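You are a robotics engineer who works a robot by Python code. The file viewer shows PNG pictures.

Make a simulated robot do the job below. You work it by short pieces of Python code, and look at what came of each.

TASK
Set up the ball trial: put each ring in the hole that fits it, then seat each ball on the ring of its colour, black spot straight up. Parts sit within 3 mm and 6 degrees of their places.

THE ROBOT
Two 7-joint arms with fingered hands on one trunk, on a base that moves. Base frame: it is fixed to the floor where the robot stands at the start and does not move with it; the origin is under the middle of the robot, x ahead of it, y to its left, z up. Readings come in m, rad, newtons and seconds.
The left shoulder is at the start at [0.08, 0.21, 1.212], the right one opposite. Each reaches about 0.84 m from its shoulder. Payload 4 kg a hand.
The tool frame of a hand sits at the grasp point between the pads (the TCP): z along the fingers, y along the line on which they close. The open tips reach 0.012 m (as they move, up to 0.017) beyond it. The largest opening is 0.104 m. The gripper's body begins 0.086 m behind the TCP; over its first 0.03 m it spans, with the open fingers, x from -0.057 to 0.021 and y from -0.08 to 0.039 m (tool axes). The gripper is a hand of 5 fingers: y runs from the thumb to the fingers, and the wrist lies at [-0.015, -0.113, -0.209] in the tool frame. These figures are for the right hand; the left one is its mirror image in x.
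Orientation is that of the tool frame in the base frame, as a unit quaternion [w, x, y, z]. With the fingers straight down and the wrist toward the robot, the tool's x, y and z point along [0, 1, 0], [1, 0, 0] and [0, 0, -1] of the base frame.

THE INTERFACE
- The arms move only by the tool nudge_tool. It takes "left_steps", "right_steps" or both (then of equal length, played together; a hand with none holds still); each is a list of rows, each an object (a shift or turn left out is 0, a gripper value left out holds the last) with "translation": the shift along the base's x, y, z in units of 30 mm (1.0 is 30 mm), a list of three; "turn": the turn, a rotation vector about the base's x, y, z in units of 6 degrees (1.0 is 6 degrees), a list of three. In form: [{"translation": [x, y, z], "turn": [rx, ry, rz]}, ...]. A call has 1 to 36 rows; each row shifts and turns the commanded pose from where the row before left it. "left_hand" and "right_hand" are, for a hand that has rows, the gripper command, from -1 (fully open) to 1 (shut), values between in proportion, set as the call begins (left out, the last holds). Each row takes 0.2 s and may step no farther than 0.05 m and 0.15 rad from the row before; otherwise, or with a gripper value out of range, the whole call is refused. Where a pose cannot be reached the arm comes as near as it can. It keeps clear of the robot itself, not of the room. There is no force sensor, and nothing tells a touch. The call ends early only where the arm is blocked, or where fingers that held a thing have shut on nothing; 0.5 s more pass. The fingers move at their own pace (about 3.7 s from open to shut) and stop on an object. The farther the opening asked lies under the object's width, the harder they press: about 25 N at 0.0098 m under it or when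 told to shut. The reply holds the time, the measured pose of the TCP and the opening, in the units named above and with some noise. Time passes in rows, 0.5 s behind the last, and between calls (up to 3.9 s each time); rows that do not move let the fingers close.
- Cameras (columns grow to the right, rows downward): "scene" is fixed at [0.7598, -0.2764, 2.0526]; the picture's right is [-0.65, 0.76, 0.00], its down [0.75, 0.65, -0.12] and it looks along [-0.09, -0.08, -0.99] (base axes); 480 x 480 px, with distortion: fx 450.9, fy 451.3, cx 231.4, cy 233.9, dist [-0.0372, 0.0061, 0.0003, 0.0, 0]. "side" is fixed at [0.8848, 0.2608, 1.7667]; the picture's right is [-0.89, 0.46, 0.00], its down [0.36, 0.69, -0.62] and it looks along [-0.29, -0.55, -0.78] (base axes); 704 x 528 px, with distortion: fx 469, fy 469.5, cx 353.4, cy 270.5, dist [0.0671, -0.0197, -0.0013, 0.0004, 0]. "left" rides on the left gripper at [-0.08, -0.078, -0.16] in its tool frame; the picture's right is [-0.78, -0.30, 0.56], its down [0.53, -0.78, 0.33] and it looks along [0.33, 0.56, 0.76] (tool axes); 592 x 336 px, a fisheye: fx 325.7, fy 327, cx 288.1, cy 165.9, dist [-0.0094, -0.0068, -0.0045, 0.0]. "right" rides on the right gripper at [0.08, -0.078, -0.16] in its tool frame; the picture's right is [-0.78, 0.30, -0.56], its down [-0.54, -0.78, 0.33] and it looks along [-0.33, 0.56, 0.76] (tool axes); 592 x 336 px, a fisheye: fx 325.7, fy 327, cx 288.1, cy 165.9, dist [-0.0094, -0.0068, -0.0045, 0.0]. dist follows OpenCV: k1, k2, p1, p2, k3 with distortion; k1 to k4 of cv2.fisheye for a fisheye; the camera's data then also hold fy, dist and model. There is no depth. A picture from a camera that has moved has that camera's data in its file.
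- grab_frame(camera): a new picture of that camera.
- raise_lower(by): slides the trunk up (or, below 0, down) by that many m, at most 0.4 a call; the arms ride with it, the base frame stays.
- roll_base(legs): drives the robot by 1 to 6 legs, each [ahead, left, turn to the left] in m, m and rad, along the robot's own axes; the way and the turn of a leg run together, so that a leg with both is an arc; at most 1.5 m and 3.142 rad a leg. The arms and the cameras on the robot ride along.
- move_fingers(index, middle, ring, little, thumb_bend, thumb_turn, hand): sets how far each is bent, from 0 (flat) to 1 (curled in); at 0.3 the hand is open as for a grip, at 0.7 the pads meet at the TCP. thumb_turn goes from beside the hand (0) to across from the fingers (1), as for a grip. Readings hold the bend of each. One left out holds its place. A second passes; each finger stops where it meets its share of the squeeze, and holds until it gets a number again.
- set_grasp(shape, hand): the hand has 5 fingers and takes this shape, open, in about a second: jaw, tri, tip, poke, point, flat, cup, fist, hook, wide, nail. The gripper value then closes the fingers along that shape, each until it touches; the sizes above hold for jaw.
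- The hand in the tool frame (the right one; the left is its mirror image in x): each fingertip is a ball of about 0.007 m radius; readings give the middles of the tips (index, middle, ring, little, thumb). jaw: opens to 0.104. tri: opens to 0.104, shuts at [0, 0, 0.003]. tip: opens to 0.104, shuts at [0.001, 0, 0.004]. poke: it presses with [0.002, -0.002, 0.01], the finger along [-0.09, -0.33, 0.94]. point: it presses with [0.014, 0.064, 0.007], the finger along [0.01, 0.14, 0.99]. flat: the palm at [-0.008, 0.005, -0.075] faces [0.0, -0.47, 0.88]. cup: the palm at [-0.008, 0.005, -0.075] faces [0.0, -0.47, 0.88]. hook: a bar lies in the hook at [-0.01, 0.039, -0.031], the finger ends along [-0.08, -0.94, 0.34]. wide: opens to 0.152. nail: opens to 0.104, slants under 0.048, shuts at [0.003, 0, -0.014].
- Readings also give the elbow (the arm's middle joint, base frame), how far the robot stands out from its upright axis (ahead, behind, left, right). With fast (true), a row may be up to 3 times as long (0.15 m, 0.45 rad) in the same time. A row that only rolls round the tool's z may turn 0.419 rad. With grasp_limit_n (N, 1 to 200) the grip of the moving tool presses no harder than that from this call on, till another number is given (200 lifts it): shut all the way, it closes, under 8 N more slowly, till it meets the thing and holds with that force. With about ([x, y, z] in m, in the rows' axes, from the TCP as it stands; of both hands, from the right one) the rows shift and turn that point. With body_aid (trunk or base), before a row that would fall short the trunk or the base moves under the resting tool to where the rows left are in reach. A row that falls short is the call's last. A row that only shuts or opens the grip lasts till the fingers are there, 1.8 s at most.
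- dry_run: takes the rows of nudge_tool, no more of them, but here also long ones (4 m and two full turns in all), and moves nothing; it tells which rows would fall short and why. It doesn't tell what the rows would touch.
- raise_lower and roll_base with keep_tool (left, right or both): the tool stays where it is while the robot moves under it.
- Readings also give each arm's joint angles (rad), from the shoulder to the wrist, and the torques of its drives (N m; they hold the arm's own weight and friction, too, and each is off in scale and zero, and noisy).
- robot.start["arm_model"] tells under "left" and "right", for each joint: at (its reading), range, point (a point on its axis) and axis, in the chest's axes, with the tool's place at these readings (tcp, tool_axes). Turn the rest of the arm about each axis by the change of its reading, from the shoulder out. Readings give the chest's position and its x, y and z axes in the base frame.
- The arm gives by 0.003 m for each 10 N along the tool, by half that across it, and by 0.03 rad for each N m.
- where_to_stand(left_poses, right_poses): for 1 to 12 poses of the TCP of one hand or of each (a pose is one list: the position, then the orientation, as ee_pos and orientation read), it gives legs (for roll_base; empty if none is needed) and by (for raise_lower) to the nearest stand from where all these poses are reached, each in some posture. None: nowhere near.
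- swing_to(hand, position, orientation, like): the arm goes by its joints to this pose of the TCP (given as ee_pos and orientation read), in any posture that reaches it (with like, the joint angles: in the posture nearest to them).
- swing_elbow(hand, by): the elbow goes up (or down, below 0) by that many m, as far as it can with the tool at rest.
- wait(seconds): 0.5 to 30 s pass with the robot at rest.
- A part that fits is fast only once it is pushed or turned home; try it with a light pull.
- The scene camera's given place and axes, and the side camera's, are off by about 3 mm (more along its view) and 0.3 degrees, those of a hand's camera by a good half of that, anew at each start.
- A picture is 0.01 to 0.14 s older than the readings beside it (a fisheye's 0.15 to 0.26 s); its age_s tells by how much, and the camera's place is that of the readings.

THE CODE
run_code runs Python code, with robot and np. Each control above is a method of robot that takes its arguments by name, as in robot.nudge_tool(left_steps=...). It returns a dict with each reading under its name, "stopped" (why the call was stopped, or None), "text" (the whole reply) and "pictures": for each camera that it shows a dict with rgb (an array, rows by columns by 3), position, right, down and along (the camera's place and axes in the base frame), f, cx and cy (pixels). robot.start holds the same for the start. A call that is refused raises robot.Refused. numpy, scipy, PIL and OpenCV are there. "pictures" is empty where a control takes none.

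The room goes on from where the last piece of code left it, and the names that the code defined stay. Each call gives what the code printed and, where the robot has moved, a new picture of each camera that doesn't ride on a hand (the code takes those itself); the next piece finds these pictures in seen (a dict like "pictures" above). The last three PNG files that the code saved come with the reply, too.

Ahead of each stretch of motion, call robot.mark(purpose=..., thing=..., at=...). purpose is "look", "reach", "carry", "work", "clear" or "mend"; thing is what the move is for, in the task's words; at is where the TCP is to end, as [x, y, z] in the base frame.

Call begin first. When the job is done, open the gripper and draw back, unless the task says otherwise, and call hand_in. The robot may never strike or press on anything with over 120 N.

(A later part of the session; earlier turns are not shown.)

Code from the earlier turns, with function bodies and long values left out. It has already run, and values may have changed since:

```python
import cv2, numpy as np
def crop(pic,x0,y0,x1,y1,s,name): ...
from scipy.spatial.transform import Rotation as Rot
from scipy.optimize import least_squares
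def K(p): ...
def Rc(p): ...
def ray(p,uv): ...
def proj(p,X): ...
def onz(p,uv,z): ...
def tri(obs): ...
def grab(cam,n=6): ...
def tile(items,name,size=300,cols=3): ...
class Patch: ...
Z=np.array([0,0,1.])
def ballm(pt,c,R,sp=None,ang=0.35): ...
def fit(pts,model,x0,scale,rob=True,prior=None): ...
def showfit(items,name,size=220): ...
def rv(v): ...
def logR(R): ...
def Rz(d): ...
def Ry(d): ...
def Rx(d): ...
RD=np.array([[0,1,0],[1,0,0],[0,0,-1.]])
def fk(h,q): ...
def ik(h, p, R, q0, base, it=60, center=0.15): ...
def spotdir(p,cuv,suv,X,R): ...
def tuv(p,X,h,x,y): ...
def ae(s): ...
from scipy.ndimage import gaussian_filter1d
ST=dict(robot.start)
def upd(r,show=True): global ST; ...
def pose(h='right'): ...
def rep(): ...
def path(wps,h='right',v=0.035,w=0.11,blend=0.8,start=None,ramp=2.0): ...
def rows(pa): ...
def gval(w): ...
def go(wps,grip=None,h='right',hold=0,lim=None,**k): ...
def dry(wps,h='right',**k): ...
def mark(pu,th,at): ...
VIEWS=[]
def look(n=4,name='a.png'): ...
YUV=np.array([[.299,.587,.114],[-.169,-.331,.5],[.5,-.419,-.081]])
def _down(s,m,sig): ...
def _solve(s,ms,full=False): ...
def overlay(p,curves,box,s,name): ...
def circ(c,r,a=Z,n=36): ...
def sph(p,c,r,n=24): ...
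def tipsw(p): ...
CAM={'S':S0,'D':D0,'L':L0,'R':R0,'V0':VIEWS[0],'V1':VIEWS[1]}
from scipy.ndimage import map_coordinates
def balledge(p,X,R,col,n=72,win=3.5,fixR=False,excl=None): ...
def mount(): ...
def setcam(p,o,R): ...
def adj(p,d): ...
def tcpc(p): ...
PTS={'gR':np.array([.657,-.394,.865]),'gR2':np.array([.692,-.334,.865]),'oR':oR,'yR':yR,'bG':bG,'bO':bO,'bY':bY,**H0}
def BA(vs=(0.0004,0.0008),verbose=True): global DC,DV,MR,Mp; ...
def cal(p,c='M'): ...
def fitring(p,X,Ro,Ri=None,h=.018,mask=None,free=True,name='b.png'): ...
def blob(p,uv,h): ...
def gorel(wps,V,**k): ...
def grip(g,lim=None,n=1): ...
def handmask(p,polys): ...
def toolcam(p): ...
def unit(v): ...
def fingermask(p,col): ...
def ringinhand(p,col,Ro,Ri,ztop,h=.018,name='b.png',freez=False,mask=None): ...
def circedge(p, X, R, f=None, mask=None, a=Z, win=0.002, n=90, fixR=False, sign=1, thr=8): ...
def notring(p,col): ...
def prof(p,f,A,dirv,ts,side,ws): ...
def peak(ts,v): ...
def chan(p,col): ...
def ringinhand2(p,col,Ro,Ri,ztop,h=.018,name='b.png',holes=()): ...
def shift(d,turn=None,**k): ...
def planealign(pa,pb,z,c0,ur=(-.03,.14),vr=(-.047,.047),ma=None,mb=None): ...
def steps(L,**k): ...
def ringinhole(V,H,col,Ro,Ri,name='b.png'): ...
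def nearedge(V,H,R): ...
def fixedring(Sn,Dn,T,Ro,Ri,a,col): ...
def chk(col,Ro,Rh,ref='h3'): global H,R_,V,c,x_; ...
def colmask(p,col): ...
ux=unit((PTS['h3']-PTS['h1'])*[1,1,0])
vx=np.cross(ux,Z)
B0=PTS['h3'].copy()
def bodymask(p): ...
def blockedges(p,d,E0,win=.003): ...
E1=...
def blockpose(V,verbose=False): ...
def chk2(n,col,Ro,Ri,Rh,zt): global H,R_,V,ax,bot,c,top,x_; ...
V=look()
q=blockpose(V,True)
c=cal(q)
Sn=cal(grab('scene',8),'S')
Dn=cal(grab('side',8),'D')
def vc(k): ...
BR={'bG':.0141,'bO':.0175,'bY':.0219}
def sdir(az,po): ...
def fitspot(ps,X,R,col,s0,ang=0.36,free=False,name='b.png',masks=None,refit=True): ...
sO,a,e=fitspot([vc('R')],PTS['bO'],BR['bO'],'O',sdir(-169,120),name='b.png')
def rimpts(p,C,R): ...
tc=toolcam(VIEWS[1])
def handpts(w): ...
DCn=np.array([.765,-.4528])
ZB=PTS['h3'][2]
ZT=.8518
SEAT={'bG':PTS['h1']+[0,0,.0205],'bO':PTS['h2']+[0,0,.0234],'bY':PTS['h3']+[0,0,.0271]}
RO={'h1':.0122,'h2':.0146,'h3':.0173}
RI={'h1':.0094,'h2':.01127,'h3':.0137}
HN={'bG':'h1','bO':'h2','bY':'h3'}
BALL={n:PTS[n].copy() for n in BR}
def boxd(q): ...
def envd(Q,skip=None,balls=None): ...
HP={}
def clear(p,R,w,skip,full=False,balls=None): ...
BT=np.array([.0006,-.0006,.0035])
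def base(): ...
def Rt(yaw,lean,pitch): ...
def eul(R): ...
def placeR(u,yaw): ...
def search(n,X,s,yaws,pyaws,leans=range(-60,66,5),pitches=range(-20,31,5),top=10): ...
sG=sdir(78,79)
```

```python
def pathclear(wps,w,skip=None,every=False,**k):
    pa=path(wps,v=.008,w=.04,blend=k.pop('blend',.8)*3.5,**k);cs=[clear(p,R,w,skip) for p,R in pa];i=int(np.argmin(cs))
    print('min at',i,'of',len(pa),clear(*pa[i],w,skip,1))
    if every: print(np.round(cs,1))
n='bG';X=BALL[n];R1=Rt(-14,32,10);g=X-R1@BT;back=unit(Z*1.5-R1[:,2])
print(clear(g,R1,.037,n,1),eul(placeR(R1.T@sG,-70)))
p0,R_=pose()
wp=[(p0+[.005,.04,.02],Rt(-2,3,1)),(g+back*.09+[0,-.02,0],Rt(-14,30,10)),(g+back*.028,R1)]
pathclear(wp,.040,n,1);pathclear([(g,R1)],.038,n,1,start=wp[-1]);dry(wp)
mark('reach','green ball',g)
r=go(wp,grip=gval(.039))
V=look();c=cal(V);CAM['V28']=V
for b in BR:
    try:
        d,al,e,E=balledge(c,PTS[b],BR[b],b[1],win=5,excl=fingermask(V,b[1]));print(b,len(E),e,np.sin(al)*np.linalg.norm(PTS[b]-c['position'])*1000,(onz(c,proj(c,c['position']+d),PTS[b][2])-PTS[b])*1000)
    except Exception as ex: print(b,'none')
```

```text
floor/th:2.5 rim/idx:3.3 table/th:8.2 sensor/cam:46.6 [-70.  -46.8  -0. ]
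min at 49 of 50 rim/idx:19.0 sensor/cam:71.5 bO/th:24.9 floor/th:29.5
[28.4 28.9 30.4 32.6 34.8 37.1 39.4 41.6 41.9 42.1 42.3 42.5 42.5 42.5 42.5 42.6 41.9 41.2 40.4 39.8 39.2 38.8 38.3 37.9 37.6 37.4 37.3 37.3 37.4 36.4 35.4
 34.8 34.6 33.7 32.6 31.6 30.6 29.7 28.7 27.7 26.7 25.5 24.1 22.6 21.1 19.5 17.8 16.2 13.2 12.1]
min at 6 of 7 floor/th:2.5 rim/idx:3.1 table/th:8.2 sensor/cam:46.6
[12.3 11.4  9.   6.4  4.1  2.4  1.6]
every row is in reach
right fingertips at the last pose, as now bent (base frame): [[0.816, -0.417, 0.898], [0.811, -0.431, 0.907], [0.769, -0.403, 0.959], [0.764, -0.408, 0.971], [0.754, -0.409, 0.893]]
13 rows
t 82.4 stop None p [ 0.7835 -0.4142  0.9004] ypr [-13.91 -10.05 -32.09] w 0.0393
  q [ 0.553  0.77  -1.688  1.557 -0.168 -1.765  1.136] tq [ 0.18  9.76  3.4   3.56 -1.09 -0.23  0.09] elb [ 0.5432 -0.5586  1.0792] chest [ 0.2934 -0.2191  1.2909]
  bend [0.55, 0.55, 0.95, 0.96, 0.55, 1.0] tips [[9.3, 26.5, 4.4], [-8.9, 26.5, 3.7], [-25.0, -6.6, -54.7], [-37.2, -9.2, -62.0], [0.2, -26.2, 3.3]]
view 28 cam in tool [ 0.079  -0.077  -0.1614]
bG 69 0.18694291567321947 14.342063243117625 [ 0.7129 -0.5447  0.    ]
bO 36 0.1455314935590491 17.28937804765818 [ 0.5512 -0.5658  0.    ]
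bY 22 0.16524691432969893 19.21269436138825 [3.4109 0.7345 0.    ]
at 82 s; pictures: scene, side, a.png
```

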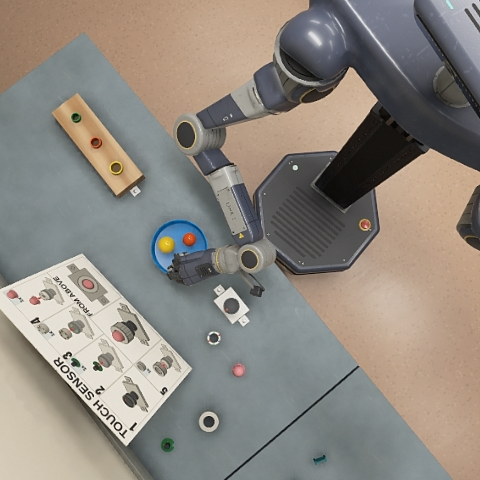

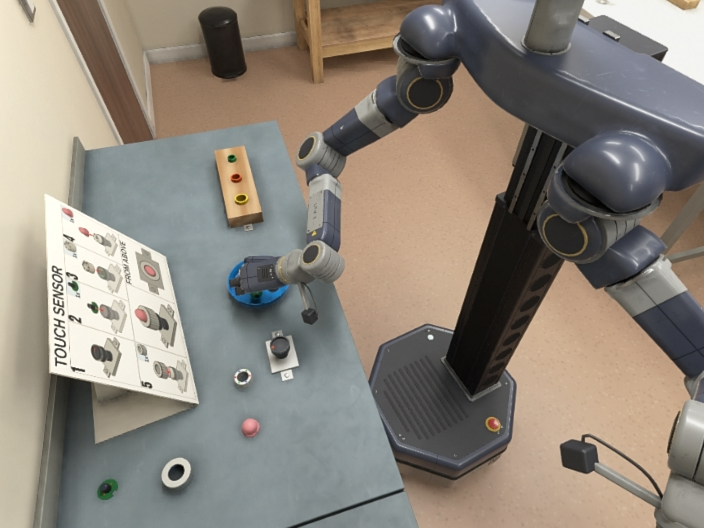

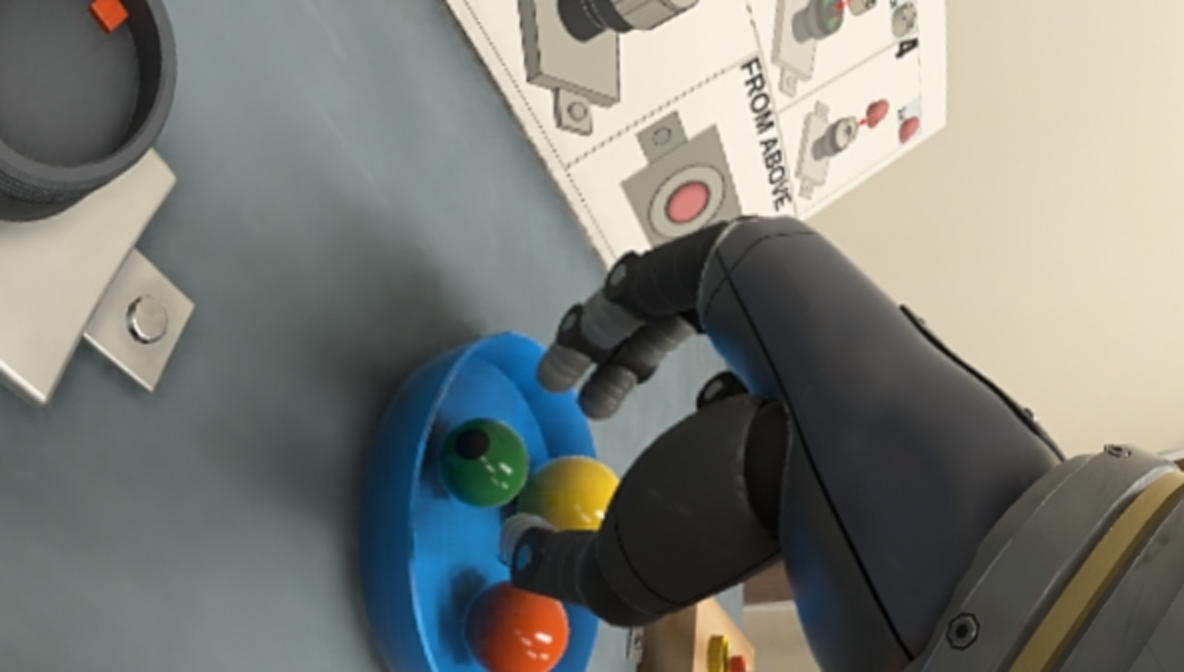

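```python
def ballpos(c,X,n,V,fixR=True):
    d,al,e,E=balledge(c,X,BR[n],n[1],win=5,excl=fingermask(V,n[1]));Y=c['position']+d*(d@(X-c['position']))
    d,al,e,E=balledge(c,Y,BR[n],n[1],win=3,excl=fingermask(V,n[1]));Y=c['position']+d*(d@(X-c['position']))
    print('ball',np.round(Y*1000,2),'d',np.round((Y-X)*1000,2),'R',round(np.sin(al)*np.linalg.norm(Y-c['position'])*1000,2),len(E),round(e,2));return Y
Y=ballpos(c,X,n,V)
sG,a,e=fitspot([c],Y,BR[n],'G',sG,free=True,name=None,masks=[fingermask(V,'G')]);print(ae(sG),np.degrees(a))
BT=np.array([.0004,-.0002,.0033]);g=Y-R1@BT
r=gorel([(g,R1)],V,v=.011,ramp=1.5)
r=grip(1,6)
V=look(name=None);crop(V,220,150,340,310,5,'a.png')
tc=toolcam(V);bt=ballpos(tc,BT,n,V)
u,a,e=fitspot([tc],bt,BR[n],'G',R1.T@sG,free=True,masks=[fingermask(V,'G')]);print(u,np.degrees(a),eul(placeR(u,-70)))
```

```text
ball [ 785.46 -422.05  872.05] d [ 0.56 -0.04  0.33] R 14.34 69 0.21
[77.7 80.1] 23.720267063902924
5 rows
t 83.8 stop None p [ 0.786  -0.4212  0.8753] ypr [-13.91 -10.05 -32.09] w 0.0393
  q [ 0.572  0.747 -1.733  1.489 -0.183 -1.695  1.183] tq [ 0.32  8.63  2.92  3.39 -1.05 -0.31  0.17] elb [ 0.5347 -0.5619  1.0739] chest [ 0.2934 -0.2191  1.291 ]
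  bend [0.55, 0.55, 0.95, 0.96, 0.55, 1.0] tips [[9.3, 26.5, 4.4], [-8.9, 26.5, 3.7], [-25.0, -6.6, -54.7], [-37.2, -9.2, -62.0], [0.2, -26.2, 3.3]]
t 85.3 stop None p [ 0.7859 -0.4211  0.8756] ypr [-13.91 -10.05 -32.09] w 0.0227
  q [ 0.572  0.749 -1.733  1.491 -0.183 -1.695  1.183] tq [ 0.28  8.92  3.42  3.5  -0.96 -0.37  0.14] elb [ 0.5347 -0.5619  1.0739] chest [ 0.2933 -0.2191  1.291 ]
  bend [0.61, 0.62, 0.98, 0.99, 0.6, 1.0] tips [[9.5, 17.8, 4.0], [-8.3, 16.3, 4.1], [-25.4, -6.7, -59.8], [-35.9, -7.9, -65.9], [0.8, -20.6, 2.8]]
view 29 cam in tool [ 0.0811 -0.0802 -0.1595]
ball [ 2.21 -0.44  4.26] d [ 1.81 -0.24  0.96] R 15.17 31 0.32
[ 0.6693  0.0208 -0.7427] 22.774731042666062 [-70.  -42.    1.2]
at 85 s; pictures: scene, side, a.png, b.png
```

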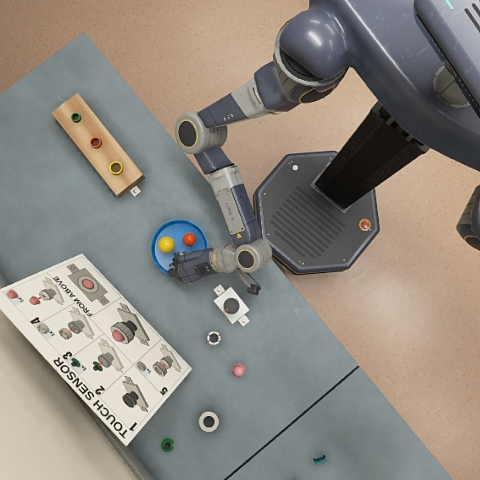

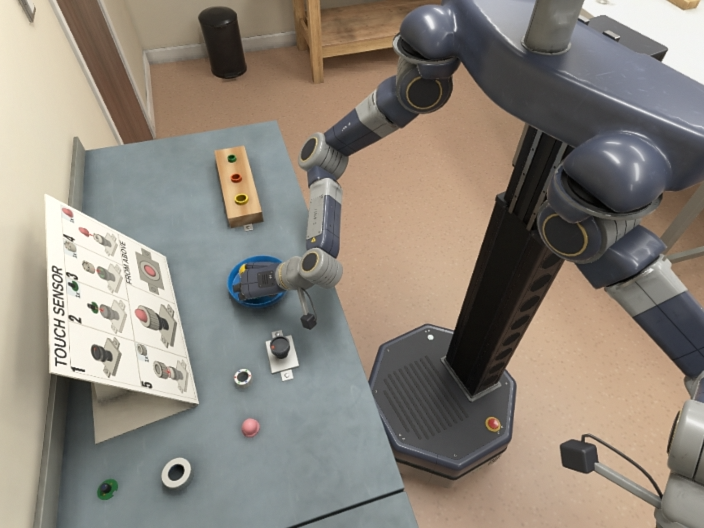

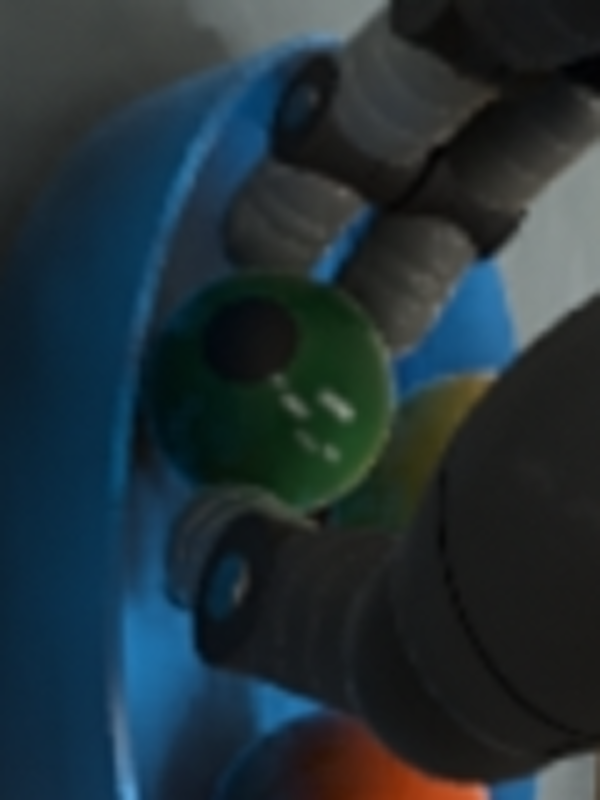

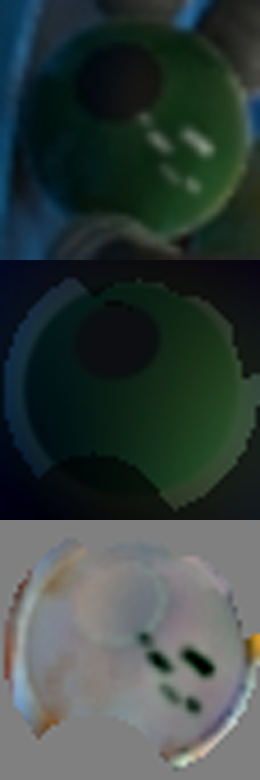

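```python
p0,R_=pose();R2=Rt(-72,-46,0);g2=SEAT[n]-R2@BT
def sl(Ra,Rb,t): return rv(logR(Rb@Ra.T)*t)@Ra
wp=[(p0+back*.045,R_),(p0+back*.05+[-.01,-.06,.05],sl(R_,R2,.13)),(g2+[.01,.05,.07],sl(R_,R2,.93)),(g2+[0,0,.038],R2)]
pathclear(wp,.024,n,1);dry(wp)
mark('carry','green ball',g2)
r=go(wp,v=.035,w=.1)
V=look();q=blockpose(V,True);c=cal(q);x_,R_=tcpc(q)
tc=toolcam(V);bt=ballpos(tc,BT,n,V)
u,a,e=fitspot([tc],bt,BR[n],'G',u,free=True,masks=[fingermask(V,'G')]);print(u,np.degrees(a),eul(placeR(u,-72)))
overlay(c,[circ(PTS['h1']+[0,0,.01],.0122),sph(c,x_+R_@bt,BR[n],60)],(205,180,315,280),9,'c.png')
```

```text
min at 0 of 75 floor/th:4.2 rim/idx:5.6 table/th:9.9 sensor/cam:46.6
[ 3.   4.2  6.4  9.5 12.8 15.2 16.6 18.1 19.5 21.  22.5 23.9 25.3 26.7 28.  29.4 30.6 31.8 33.  34.1 35.2 36.2 36.9 36.8 36.7 36.8 36.8 36.9 37.1 37.3 37.6
 37.9 38.3 38.7 39.1 39.6 40.2 40.7 40.3 40.  39.7 39.4 39.3 39.1 39.  38.9 38.9 38.8 38.7 38.5 38.3 38.1 37.8 37.6 37.4 37.1 36.9 36.7 36.4 36.2 35.9 35.6
 35.3 35.  34.6 34.1 33.5 32.9 31.8 30.5 28.9 26.8 24.6 22.9 22.3]
every row is in reach
right fingertips at the last pose, as now bent (base frame): [[0.693, -0.907, 0.951], [0.682, -0.91, 0.939], [0.619, -0.905, 0.971], [0.608, -0.907, 0.967], [0.675, -0.872, 0.945]]
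20 rows
t 89.8 stop None p [ 0.6787 -0.8928  0.9474] ypr [-72.12  -0.    46.23] w 0.0221
  q [ 1.85   1.391 -2.135  1.208  0.031  0.084  2.552] tq [ 0.03 14.78  5.3  -0.74  0.17  0.03  0.11] elb [ 0.2735 -0.7102  1.2509] chest [ 0.292  -0.22    1.2913]
  bend [0.61, 0.62, 1.0, 1.0, 0.6, 1.0] tips [[9.5, 17.8, 4.0], [-8.3, 16.3, 4.1], [-24.6, -4.8, -65.5], [-36.6, -4.9, -69.7], [0.8, -20.6, 2.8]]
view 30 cam in tool [ 0.0791 -0.0786 -0.1606]
blk [-1.36  0.21 -0.67  0.24 -0.18 -0.49] [40] sd [1.28 2.   1.95] [ 678.48 -893.54  947.81]
ball [ 1.99 -0.62  4.25] d [ 1.59 -0.42  0.95] R 14.63 51 0.13
[ 0.6787  0.0113 -0.7343] 23.339397292965657 [-72.  -42.7   0.6]
at 90 s; pictures: scene, side, a.png, b.png, c.png
```

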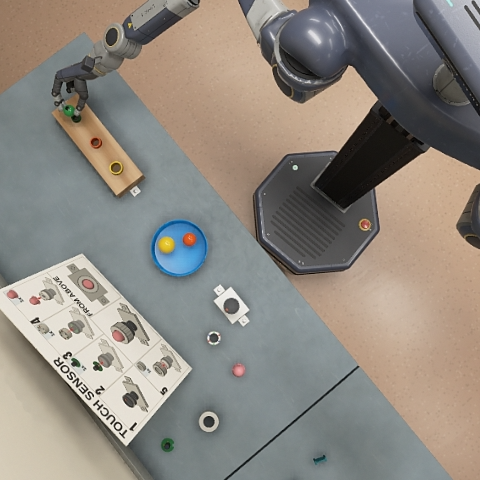

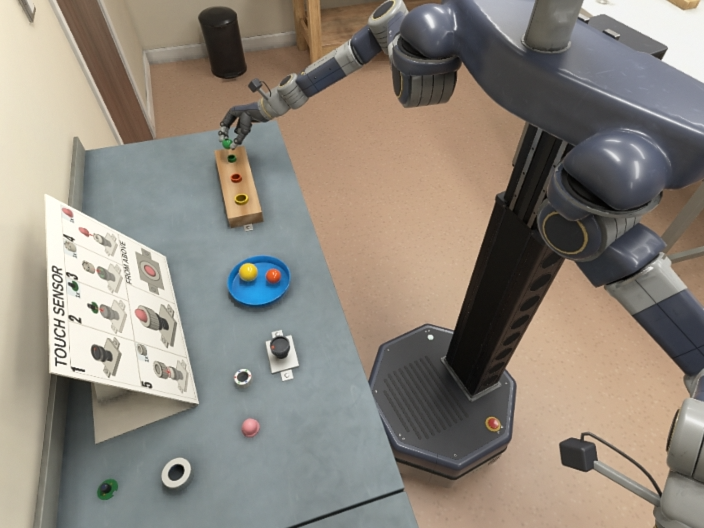

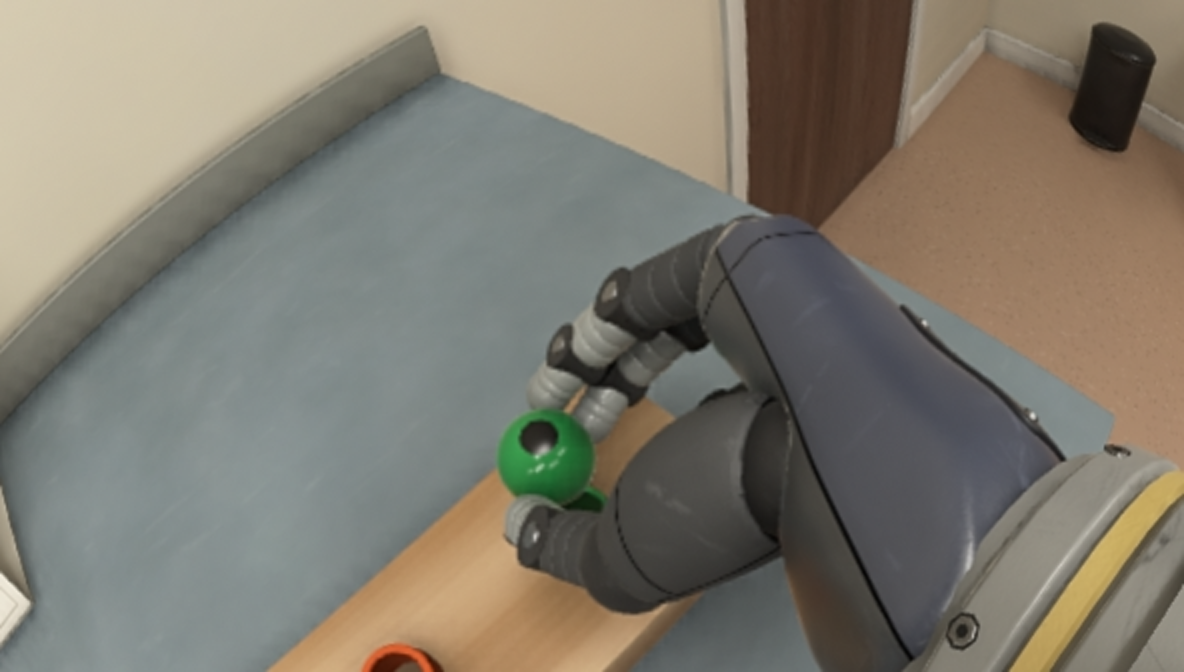

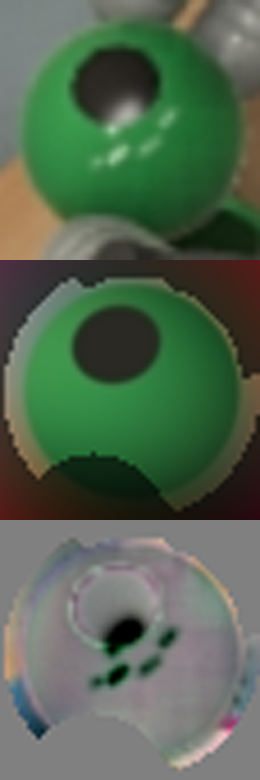

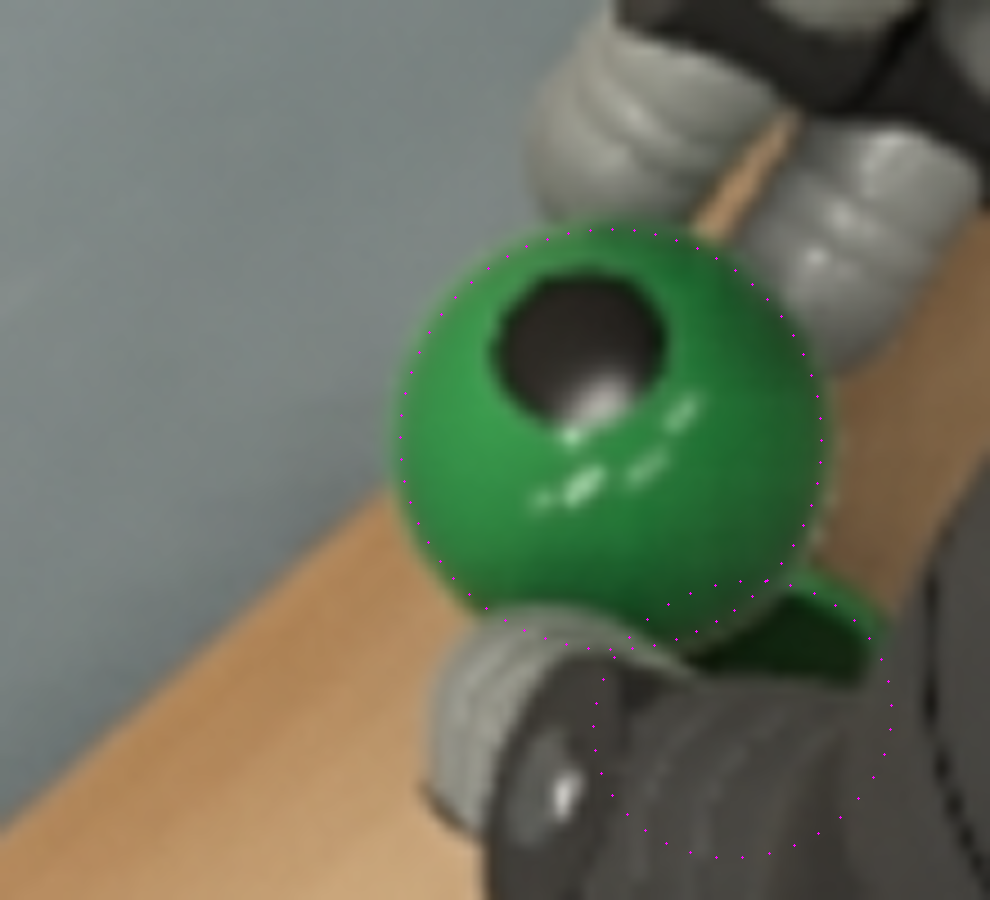

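```python
def balledge2(p,X,R,mask=None,n=120,win=2.2,fixR=False):
    im=p['rgbf']@YUV.T*[1,1.2,1.2]
    o=np.array(p['position']); dist=np.linalg.norm(X-o); d=(X-o)/dist; al=np.arcsin(R/dist)
    for it in range(3):
        e=unit(np.cross(d,[1,0.1,0.02]));g=np.cross(d,e);E=[]
        for t in np.linspace(0,2*np.pi,n,endpoint=False):
            a=al+np.linspace(-win,win,31)/p['f']; dd=np.cos(a)[:,None]*d+np.sin(a)[:,None]*(np.cos(t)*e+np.sin(t)*g); uv=proj(p,o+dd)
            if uv.min()<0 or uv[:,0].max()>im.shape[1]-1 or uv[:,1].max()>im.shape[0]-1: continue
            if mask is not None and mask[int(round(uv[5,1])),int(round(uv[5,0]))]==0: continue
            v=np.array([map_coordinates(im[...,k],[uv[:,1],uv[:,0]],order=1) for k in range(3)]).T
            if np.linalg.norm(v[0]-v[-1])<15: continue
            gr=np.linalg.norm(np.gradient(gaussian_filter1d(v,2,axis=0),axis=0),axis=1);gr=np.maximum(gr-.55*gr.max(),0)
            E.append(unit(gr@dd))
        E=np.array(E)
        s=least_squares(lambda z:(np.arccos(E@unit(d+z[0]*e+z[1]*g))-al-(0 if fixR else z[2]))*p['f'],[0,0,0],loss='cauchy',f_scale=0.3,x_scale=1e-3); z=s.x
        d=unit(d+z[0]*e+z[1]*g);al+=0 if fixR else z[2]
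    return d,al,np.median(np.abs(s.fun)),E
def ballpos(c,X,n,m=None,pr=True):
    d,al,e,E=balledge(c,X,BR[n],n[1],win=4.5 if c['model']=='fisheye' else 3,excl=m);Y0=c['position']+d*(d@(X-c['position']))
    d,al,e,E=balledge2(c,Y0,BR[n],m);Y=c['position']+d*(d@(X-c['position']));Rr=np.sin(al)*np.linalg.norm(Y-c['position'])
    if pr: print('ball',np.round(Y*1000,2),'d',np.round((Y-X)*1000,2),'(col',np.round((Y0-X)*1000,2),') R',round(Rr*1000,2),len(E),round(e,2))
    return Y,Rr,Y0
def spotedge(p,C,R,s0,col,ang=.39,m=None,fix=False):
    im=p['rgbf'];f=im@np.array({'G':[-1,1.3,0],'O':[1.2,0,-1],'Y':[.7,.5,-1]}[col]);s=unit(s0);view=unit(p['position']-C)
    for it,win in enumerate([.3,.2,.15,.15]):
        e=unit(np.cross(s,[1,.1,.02]));g=np.cross(s,e);E=[];W=[]
        for t in np.linspace(0,2*np.pi,60,endpoint=False):
            a=ang+np.linspace(-win,win,41);N=np.cos(a)[:,None]*s+np.sin(a)[:,None]*(np.cos(t)*e+np.sin(t)*g);uv=proj(p,C+R*N)
            if (N@view)[25]<.2: continue
            if m is not None and m[int(round(uv[-1,1])),int(round(uv[-1,0]))]==0: continue
            v=map_coordinates(f,[uv[:,1],uv[:,0]],order=1);gr=np.maximum(np.gradient(gaussian_filter1d(v,2)),0)
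            if v[-1]-v[0]<10: continue
            gr=np.maximum(gr-.4*gr.max(),0);E.append(unit(gr@N));W.append(np.linalg.norm(uv[21]-uv[19])/(a[21]-a[19]))
        E=np.array(E);W=np.array(W)
        so=least_squares(lambda z:(np.arccos(E@unit(s+z[0]*e+z[1]*g))-ang-(0 if fix else z[2]))*W,[0,0,0],loss='cauchy',f_scale=.3,x_scale=.01);z=so.x
        s=unit(s+z[0]*e+z[1]*g);ang+=0 if fix else z[2]
    print('spot',s,'ang',round(np.degrees(ang),1),len(E),round(np.median(np.abs(so.fun)),2));return s,ang,C+R*E
BR={'bG':.0147,'bO':.018,'bY':.0224}
m=fingermask(V,'G');bt,Rr,_=ballpos(tc,bt,n,m);u,a,E=spotedge(tc,bt,Rr,u,'G',m=m);print(eul(placeR(u,-72)))
overlay(tc,[sph(tc,bt,Rr,60),E],(235,190,315,270),11,'c.png')
p=cal(VIEWS[28]);m8=fingermask(VIEWS[28],'G');Y,R8,_=ballpos(p,PTS[n],n,m8);print(ae(spotedge(p,Y,R8,sG,'G')[0]))
Sn=cal(grab('scene',6),'S');Dn=cal(grab('side',6),'D');W=x_+R_@bt
o=[ballpos(p,W,n) for p in [Sn,Dn]]
for k in [0,2]: print(tri([(Sn,proj(Sn,o[0][k])),(Dn,proj(Dn,o[1][k]))])[0]*1000)
print(W*1000,(pose()[0]+R_@bt)*1000,SEAT[n]*1000)
tile([(Sn,proj(Sn,W),14),(Dn,proj(Dn,W),14)],'a.png',450,2)
```

```text
ball [ 1.88 -0.75  4.26] d [-0.11 -0.13  0.01] (col [-0.01 -0.01 -0.  ] ) R 14.51 100 0.2
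spot [ 0.6723 -0.0077 -0.7402] ang 22.2 60 0.06
[-72.  -42.2  -0.4]
ball [ 785.45 -421.98  871.93] d [0.54 0.03 0.21] (col [ 0.56 -0.03  0.32] ) R 14.6 103 0.26
spot [0.1853 0.9574 0.2216] ang 22.4 60 0.09
[79.  77.2]
ball [ 682.8  -889.67  945.17] d [ 0.39  1.81 -1.04] (col [ 0.84 -0.18  0.04] ) R 14.24 120 0.2
ball [ 682.88 -890.81  945.15] d [ 0.47  0.67 -1.06] (col [ 2.01  0.31 -0.92] ) R 14.55 120 0.17
[ 683.0365 -889.0247  946.3924]
[ 683.5736 -893.1576  943.7737]
[ 682.4138 -891.4843  946.2037] [ 682.6315 -890.744   945.798 ] [ 681.8036 -891.4507  908.8019]
at 90 s; pictures: c.png, a.png
```

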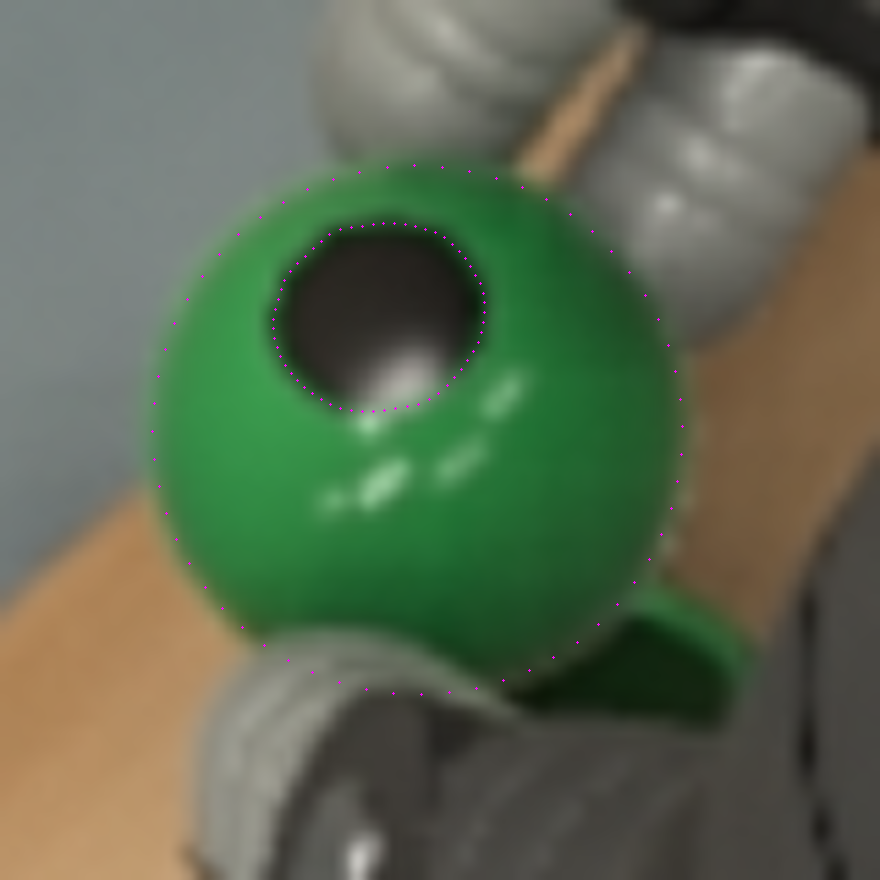

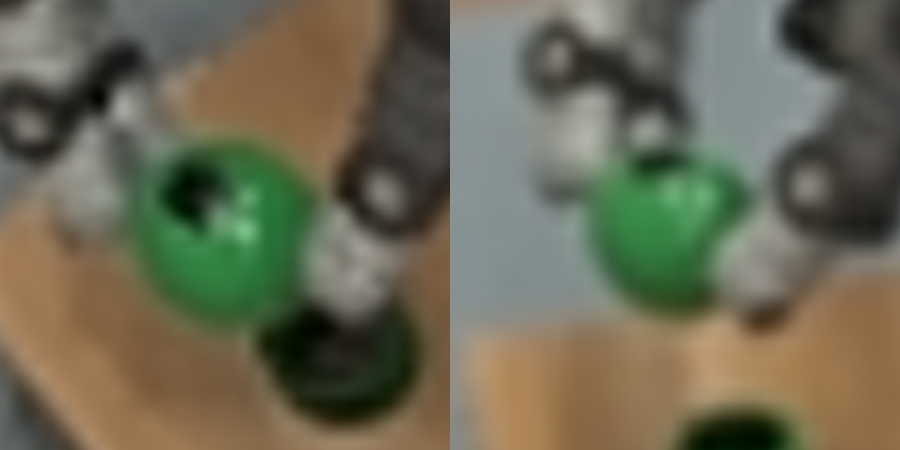

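```python
BR={'bG':.0149,'bO':.0181,'bY':.0223}
for b in BR: SEAT[b]=PTS[HN[b]]+[0,0,.010+np.sqrt(BR[b]**2-RI[HN[b]]**2)-.0002]
ZR=ZB+.010;COL={'h1':'G','h2':'O','h3':'Y'};RT={}
def cf(p,col): return p['rgbf']@np.array({'G':[-1,1,0],'O':[1,-1.3,0],'Y':[0,.7,-1]}[col])
def regshift(V,d): return setcam(V,V['position']-d,Rc(V))
for hn,i,ref,Rh in [('h1',11,'h2',.0152),('h2',19,'h3',.018),('h3',27,None,0)]:
    qq=blockpose(VIEWS[i])
    if ref: qq=regshift(qq,circedge(cal(qq),PTS[ref],Rh,win=.003)[0]-PTS[ref])
    x=ringinhole(qq,PTS[hn],COL[hn],RO[hn],RI[hn],name='d.png');RT[hn]=onz(cal(qq),proj(cal(qq),PTS[hn]+x[:3]),ZR);print(hn,(RT[hn]-PTS[hn])*1000)
def occl(V,ball=None):
    m=np.ones((336,592),np.uint8);t=np.array(V['st']['right_fingertips']);c=toolcam(V)
    for i in [0,1]: cv2.line(m,tuple(map(int,proj(c,t[i]))),tuple(map(int,proj(c,t[i]+[0,.02,-.04]))),0,30)
    cv2.line(m,tuple(map(int,proj(c,t[4]))),tuple(map(int,proj(c,t[4]+[0,-.018,-.03]))),0,32)
    cv2.fillPoly(m,[np.array([(268,190),(280,150),(305,120),(365,104),(400,105),(452,150),(530,222),(591,220),(591,335),(392,335),(388,288),(320,318),(292,305),(280,258),(298,252),(305,228),(325,208),(350,196),(345,170),(305,222)],np.int32)],0)
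    if ball is not None: cv2.fillPoly(m,[proj(c,sph(c,ball[0],ball[1]+.001,40)).round().astype(np.int32)],0)
    return m
def register(V,ball=None,seated=(),name='c.png'):
    p0=cal(V);m=occl(V,ball);z=np.zeros(6);im=V['rgbf']@YUV.T*[1,1.2,1.2]
    def cam(z): return setcam(p0,p0['position']-z[:3]*.001,rv(z[3:]*.0015)@Rc(p0))
    for win in [4,2.5,2]:
        p=cam(z);mm=m.copy();C=[]
        for b in seated: cv2.fillPoly(mm,[proj(p,sph(p,SEAT[b],BR[b]+.001,40)).round().astype(np.int32)],0)
        for k,(nrm,al,ts) in enumerate([(vx,ux,np.arange(-.232,.052,.004)),(-vx,ux,np.arange(-.232,.052,.004)),(ux,vx,np.r_[np.arange(-.04,-.015,.003),np.arange(.016,.041,.003)]),(-ux,vx,np.arange(-.04,.041,.002))]):
            C+=[(B0+t*al+E1[k]*nrm,al,nrm,k) for t in ts]
        for j,hn in enumerate(RT):
            for t in np.linspace(0,2*np.pi,60,endpoint=False):
                nn=np.array([np.cos(t),np.sin(t),0])
                if nn@unit(p['position']-RT[hn]-RO[hn]*nn)<-.03: C.append((RT[hn]+RO[hn]*nn,np.cross(Z,nn),nn,4+j))
        Q=np.array([c[0] for c in C]);U=proj(p,Q);T=proj(p,Q+1e-4*np.array([c[1] for c in C]))-U;N=np.c_[-T[:,1],T[:,0]];N/=np.linalg.norm(N,axis=1)[:,None];ob=[]
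        for i in range(len(C)):
            ss=np.linspace(-win,win,31);uv=U[i]+ss[:,None]*N[i]
            if uv.min()<1 or uv[:,0].max()>590 or uv[:,1].max()>334: continue
            if mm[np.round(uv[:,1]).astype(int),np.round(uv[:,0]).astype(int)].min()==0: continue
            v=np.array([map_coordinates(im[...,k],[uv[:,1],uv[:,0]],order=1) for k in range(3)]).T
            if np.linalg.norm(v[0]-v[-1])<14: continue
            gr=np.linalg.norm(np.gradient(gaussian_filter1d(v,2,axis=0),axis=0),axis=1);gr=np.maximum(gr-.55*gr.max(),0);ob.append((i,gr@uv/gr.sum()))
        I=np.array([o[0] for o in ob]);O=np.array([o[1] for o in ob])
        s=least_squares(lambda z:np.r_[((proj(cam(z),Q[I])-O)*N[I]).sum(1)/.7,z[:3]/1.3,z[3:]],z,loss='soft_l1');z=s.x
    q=setcam(V,V['position']-z[:3]*.001,rv(z[3:]*.0015)@Rc(V));ks=np.array([C[i][3] for i in I])
    print('reg',np.round(z,2),np.bincount(ks),'res',[round(float(np.median(s.fun[:-6][ks==k])*.7),2) for k in np.unique(ks)],'sd',np.round(np.sqrt(np.diag(np.linalg.inv(s.jac.T@s.jac)))[:3],2),'tcp',np.round(tcpc(q)[0]*1000,2))
    if name: overlay(cal(q),[Q[I]],(60,100,420,336),3,name)
    return q
q=register(V,(bt,BR[n]));x_,R_=tcpc(q)
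def circum(V):
    t=np.array(V['st']['right_fingertips'])[[0,1,4]];a,b=t[0]-t[2],t[1]-t[2];nn=np.cross(a,b)
    return t[2]+np.cross(a@a*b-b@b*a,nn)/(2*nn@nn)
print('circum',circum(V)*1000,'bt',bt*1000,'ray',unit(bt-tc['position']))
print((SEAT[n]-(x_+R_@bt))*1000,R_@unit(bt-tc['position']))
```

```text
in hole [-0.41  0.17 11.11 12.32  9.25] 2.2664769315984232
h1 [-0.4221 -0.4484  9.9973]
in hole [-0.16  0.94 12.5  14.41 11.1 ] 2.956163822898978
h2 [ 0.6885 -0.1004  9.9981]
in hole [-1.01  1.38 12.15 17.04 13.45] 3.0589174693376657
h3 [-0.22    0.5352 10.    ]
reg [-2.37 -0.44  0.59  0.34  0.03 -0.19] [30  3  0  1  3 15] res [-0.08, 0.04, -0.66, 0.1, 0.15] sd [0.45 0.43 0.6 ] tcp [ 679.47 -892.83  946.51]
circum [ 2.0932 -0.709   3.4486] bt [ 1.883  -0.7531  4.2587] ray [-0.3961  0.3844  0.8339]
[ -1.5929  -0.6761 -35.2473] [ 0.4284 -0.2677 -0.863 ]
at 90 s; pictures: d.png, c.png
```

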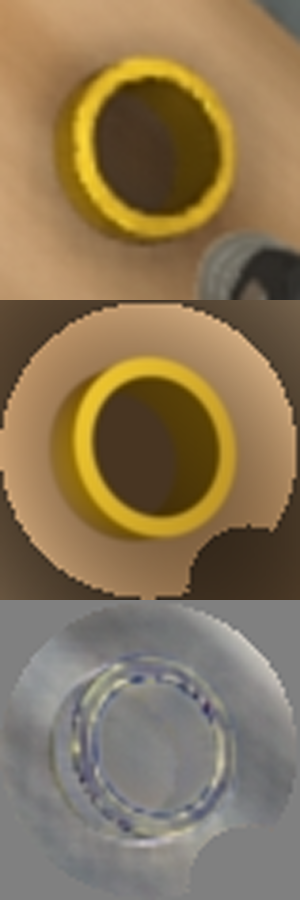

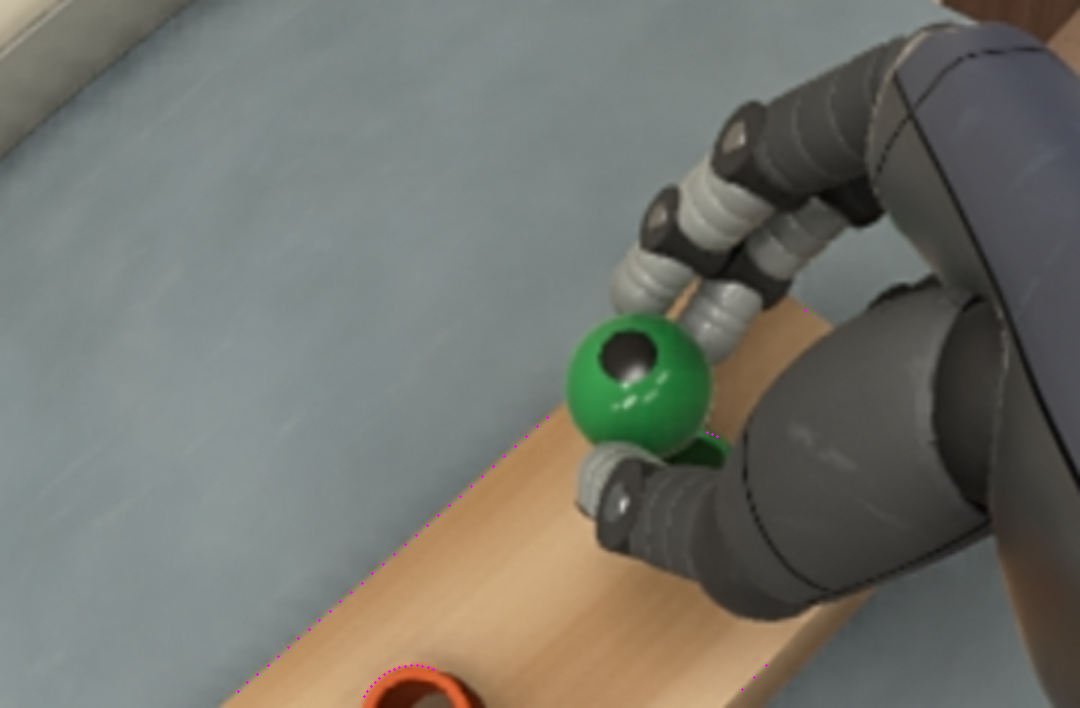

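```python
bt=bt-unit(bt-tc['position'])*.0004
u,a,E=spotedge(tc,bt,BR[n]+.0001,u,'G',m=m);R2=placeR(u,-72);print(eul(R2))
def seat(n): s=SEAT[n].copy();s[:2]=.5*(s[:2]+RT[HN[n]][:2]);return s
g2=seat(n)-R2@bt
wp=[(g2+[0,0,.012],R2),(g2+[0,0,.003],R2)];dry(wp,start=(x_,R_))
r=go(wp,start=(x_,R_),v=.011,ramp=1.5,blend=.3)
def state(n,seated=(),name='c.png',depth=None):
    global V,q,x_,R_,tc,bt,u,c
    V=look(name=None);tc=toolcam(V);m=fingermask(V,n[1]);bt,Rr,_=ballpos(tc,bt,n,m)
    try: u,a,E=spotedge(tc,bt,BR[n]+.0001,u,n[1],m=m)
    except Exception as ex: print('no spot');E=[bt]
    q=register(V,(bt,BR[n]),seated,name=None);x_,R_=tcpc(q);c=cal(q)
    print('to seat',np.round((seat(n)-(x_+R_@bt))*1000,2),'spot az,polar',ae(R_@u))
    if name: overlay(tc,[sph(tc,bt,BR[n],60),E],(215,170,325,280),8,name)
state(n)
```

```text
spot [ 0.6623 -0.0263 -0.7488] ang 21.2 60 0.07
[-72.  -41.5  -1.5]
every row is in reach
right fingertips at the last pose, as now bent (base frame): [[0.692, -0.908, 0.917], [0.68, -0.91, 0.906], [0.618, -0.909, 0.947], [0.606, -0.912, 0.943], [0.673, -0.873, 0.913]]
5 rows
t 91.8 stop None p [ 0.6776 -0.8941  0.9151] ypr [-72.05   1.56  41.63] w 0.0221
  q [ 1.778  1.386 -2.211  1.148  0.052  0.065  2.562] tq [ 0.51 14.05  5.59 -0.38  0.01 -0.19  0.04] elb [ 0.2946 -0.717   1.2496] chest [ 0.2921 -0.2202  1.2912]
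  bend [0.61, 0.62, 1.0, 1.0, 0.6, 1.0] tips [[9.5, 17.8, 4.0], [-8.3, 16.3, 4.1], [-24.6, -4.8, -65.5], [-36.6, -4.9, -69.7], [0.8, -20.6, 2.8]]
view 31 cam in tool [ 0.0799 -0.0776 -0.1601]
ball [ 2.04 -0.92  3.93] d [-0.01 -0.01  0.  ] (col [ 0.08  0.17 -0.04] ) R 14.6 93 0.13
spot [ 0.6634 -0.0241 -0.7479] ang 21.2 60 0.07
reg [-0.7  -0.5   1.04  0.32  0.2  -0.23] [43  4  0  3  0 21] res [-0.07, -0.29, -0.05, 0.21] sd [0.37 0.39 0.43] tcp [ 678.42 -893.97  914.04]
to seat [-0.46  0.1  -2.82] spot az,polar [-103.1    0.3]
at 92 s; pictures: scene, side, c.png
```

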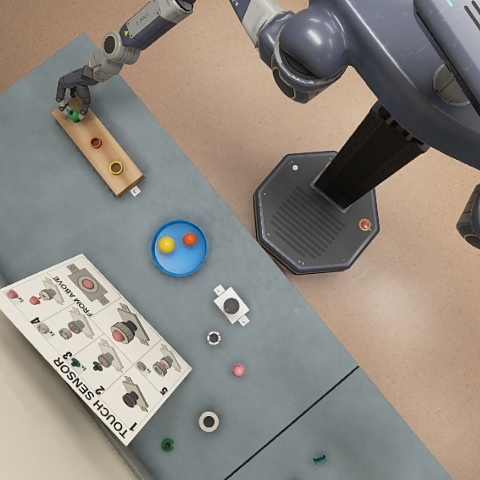

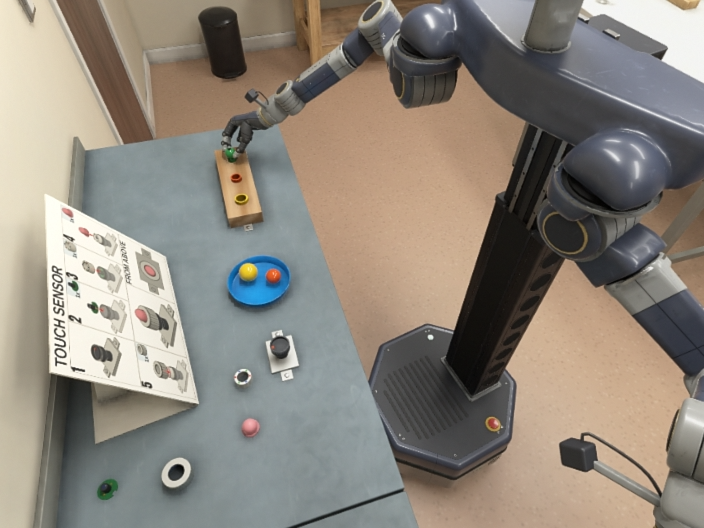

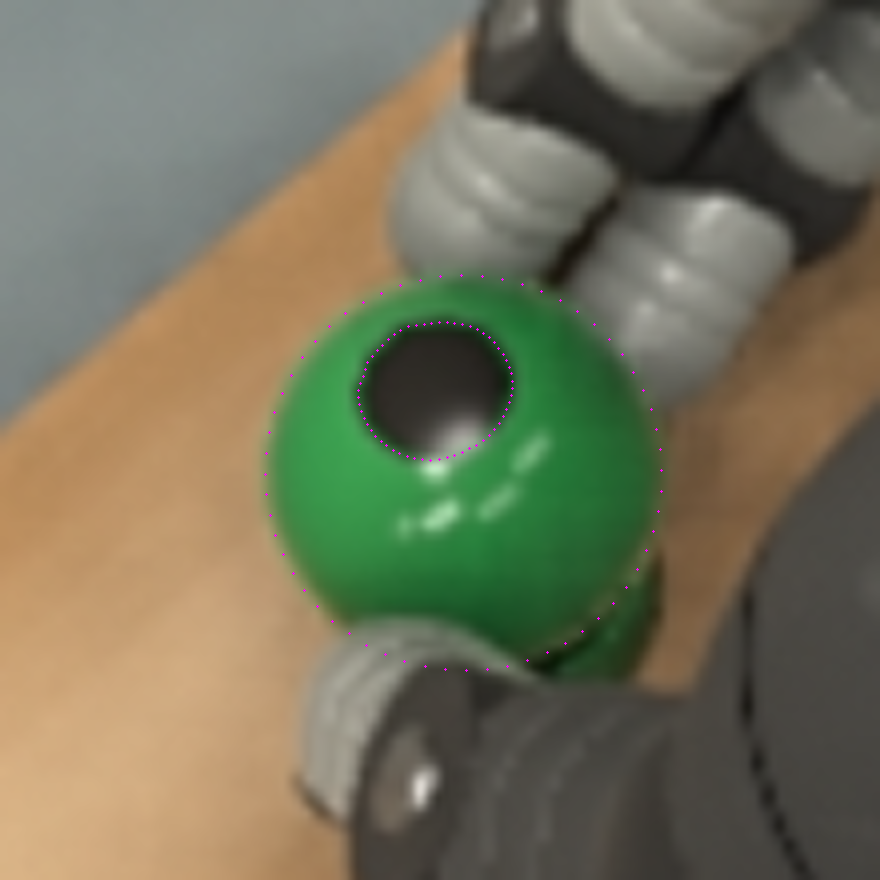

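```python
r=steps([[-.4,.1,-1.4],[0,0,-1.0],[0,0,-.7]])
state(n)
```

```text
t 92.9 stop None p [ 0.6772 -0.894   0.9124] ypr [-72.21   1.48  41.72] w 0.0221
  q [ 1.778  1.381 -2.21   1.143  0.051  0.065  2.559] tq [ 0.19 13.28  4.31 -0.82  0.    0.09  0.05] elb [ 0.295  -0.7189  1.2449] chest [ 0.292  -0.2201  1.2913]
  bend [0.61, 0.62, 1.0, 1.0, 0.6, 1.0] tips [[9.5, 17.8, 4.0], [-8.3, 16.3, 4.1], [-24.6, -4.8, -65.5], [-36.6, -4.9, -69.7], [0.8, -20.6, 2.8]]
view 32 cam in tool [ 0.0794 -0.077  -0.1606]
ball [ 2.05 -0.82  3.89] d [ 0.02  0.1  -0.04] (col [ 0.29  0.39 -0.04] ) R 14.7 97 0.21
spot [ 0.6712 -0.0152 -0.7411] ang 21.3 60 0.06
reg [-1.15 -2.04  0.52  0.6   0.16 -0.36] [47  5  0  3  0 22] res [-0.07, -0.14, -0.01, 0.24] sd [0.36 0.44 0.41] tcp [ 677.83 -892.86  911.79]
to seat [ 0.1  -0.9  -0.62] spot az,polar [-42.8   0.8]
at 93 s; pictures: scene, side, c.png
```

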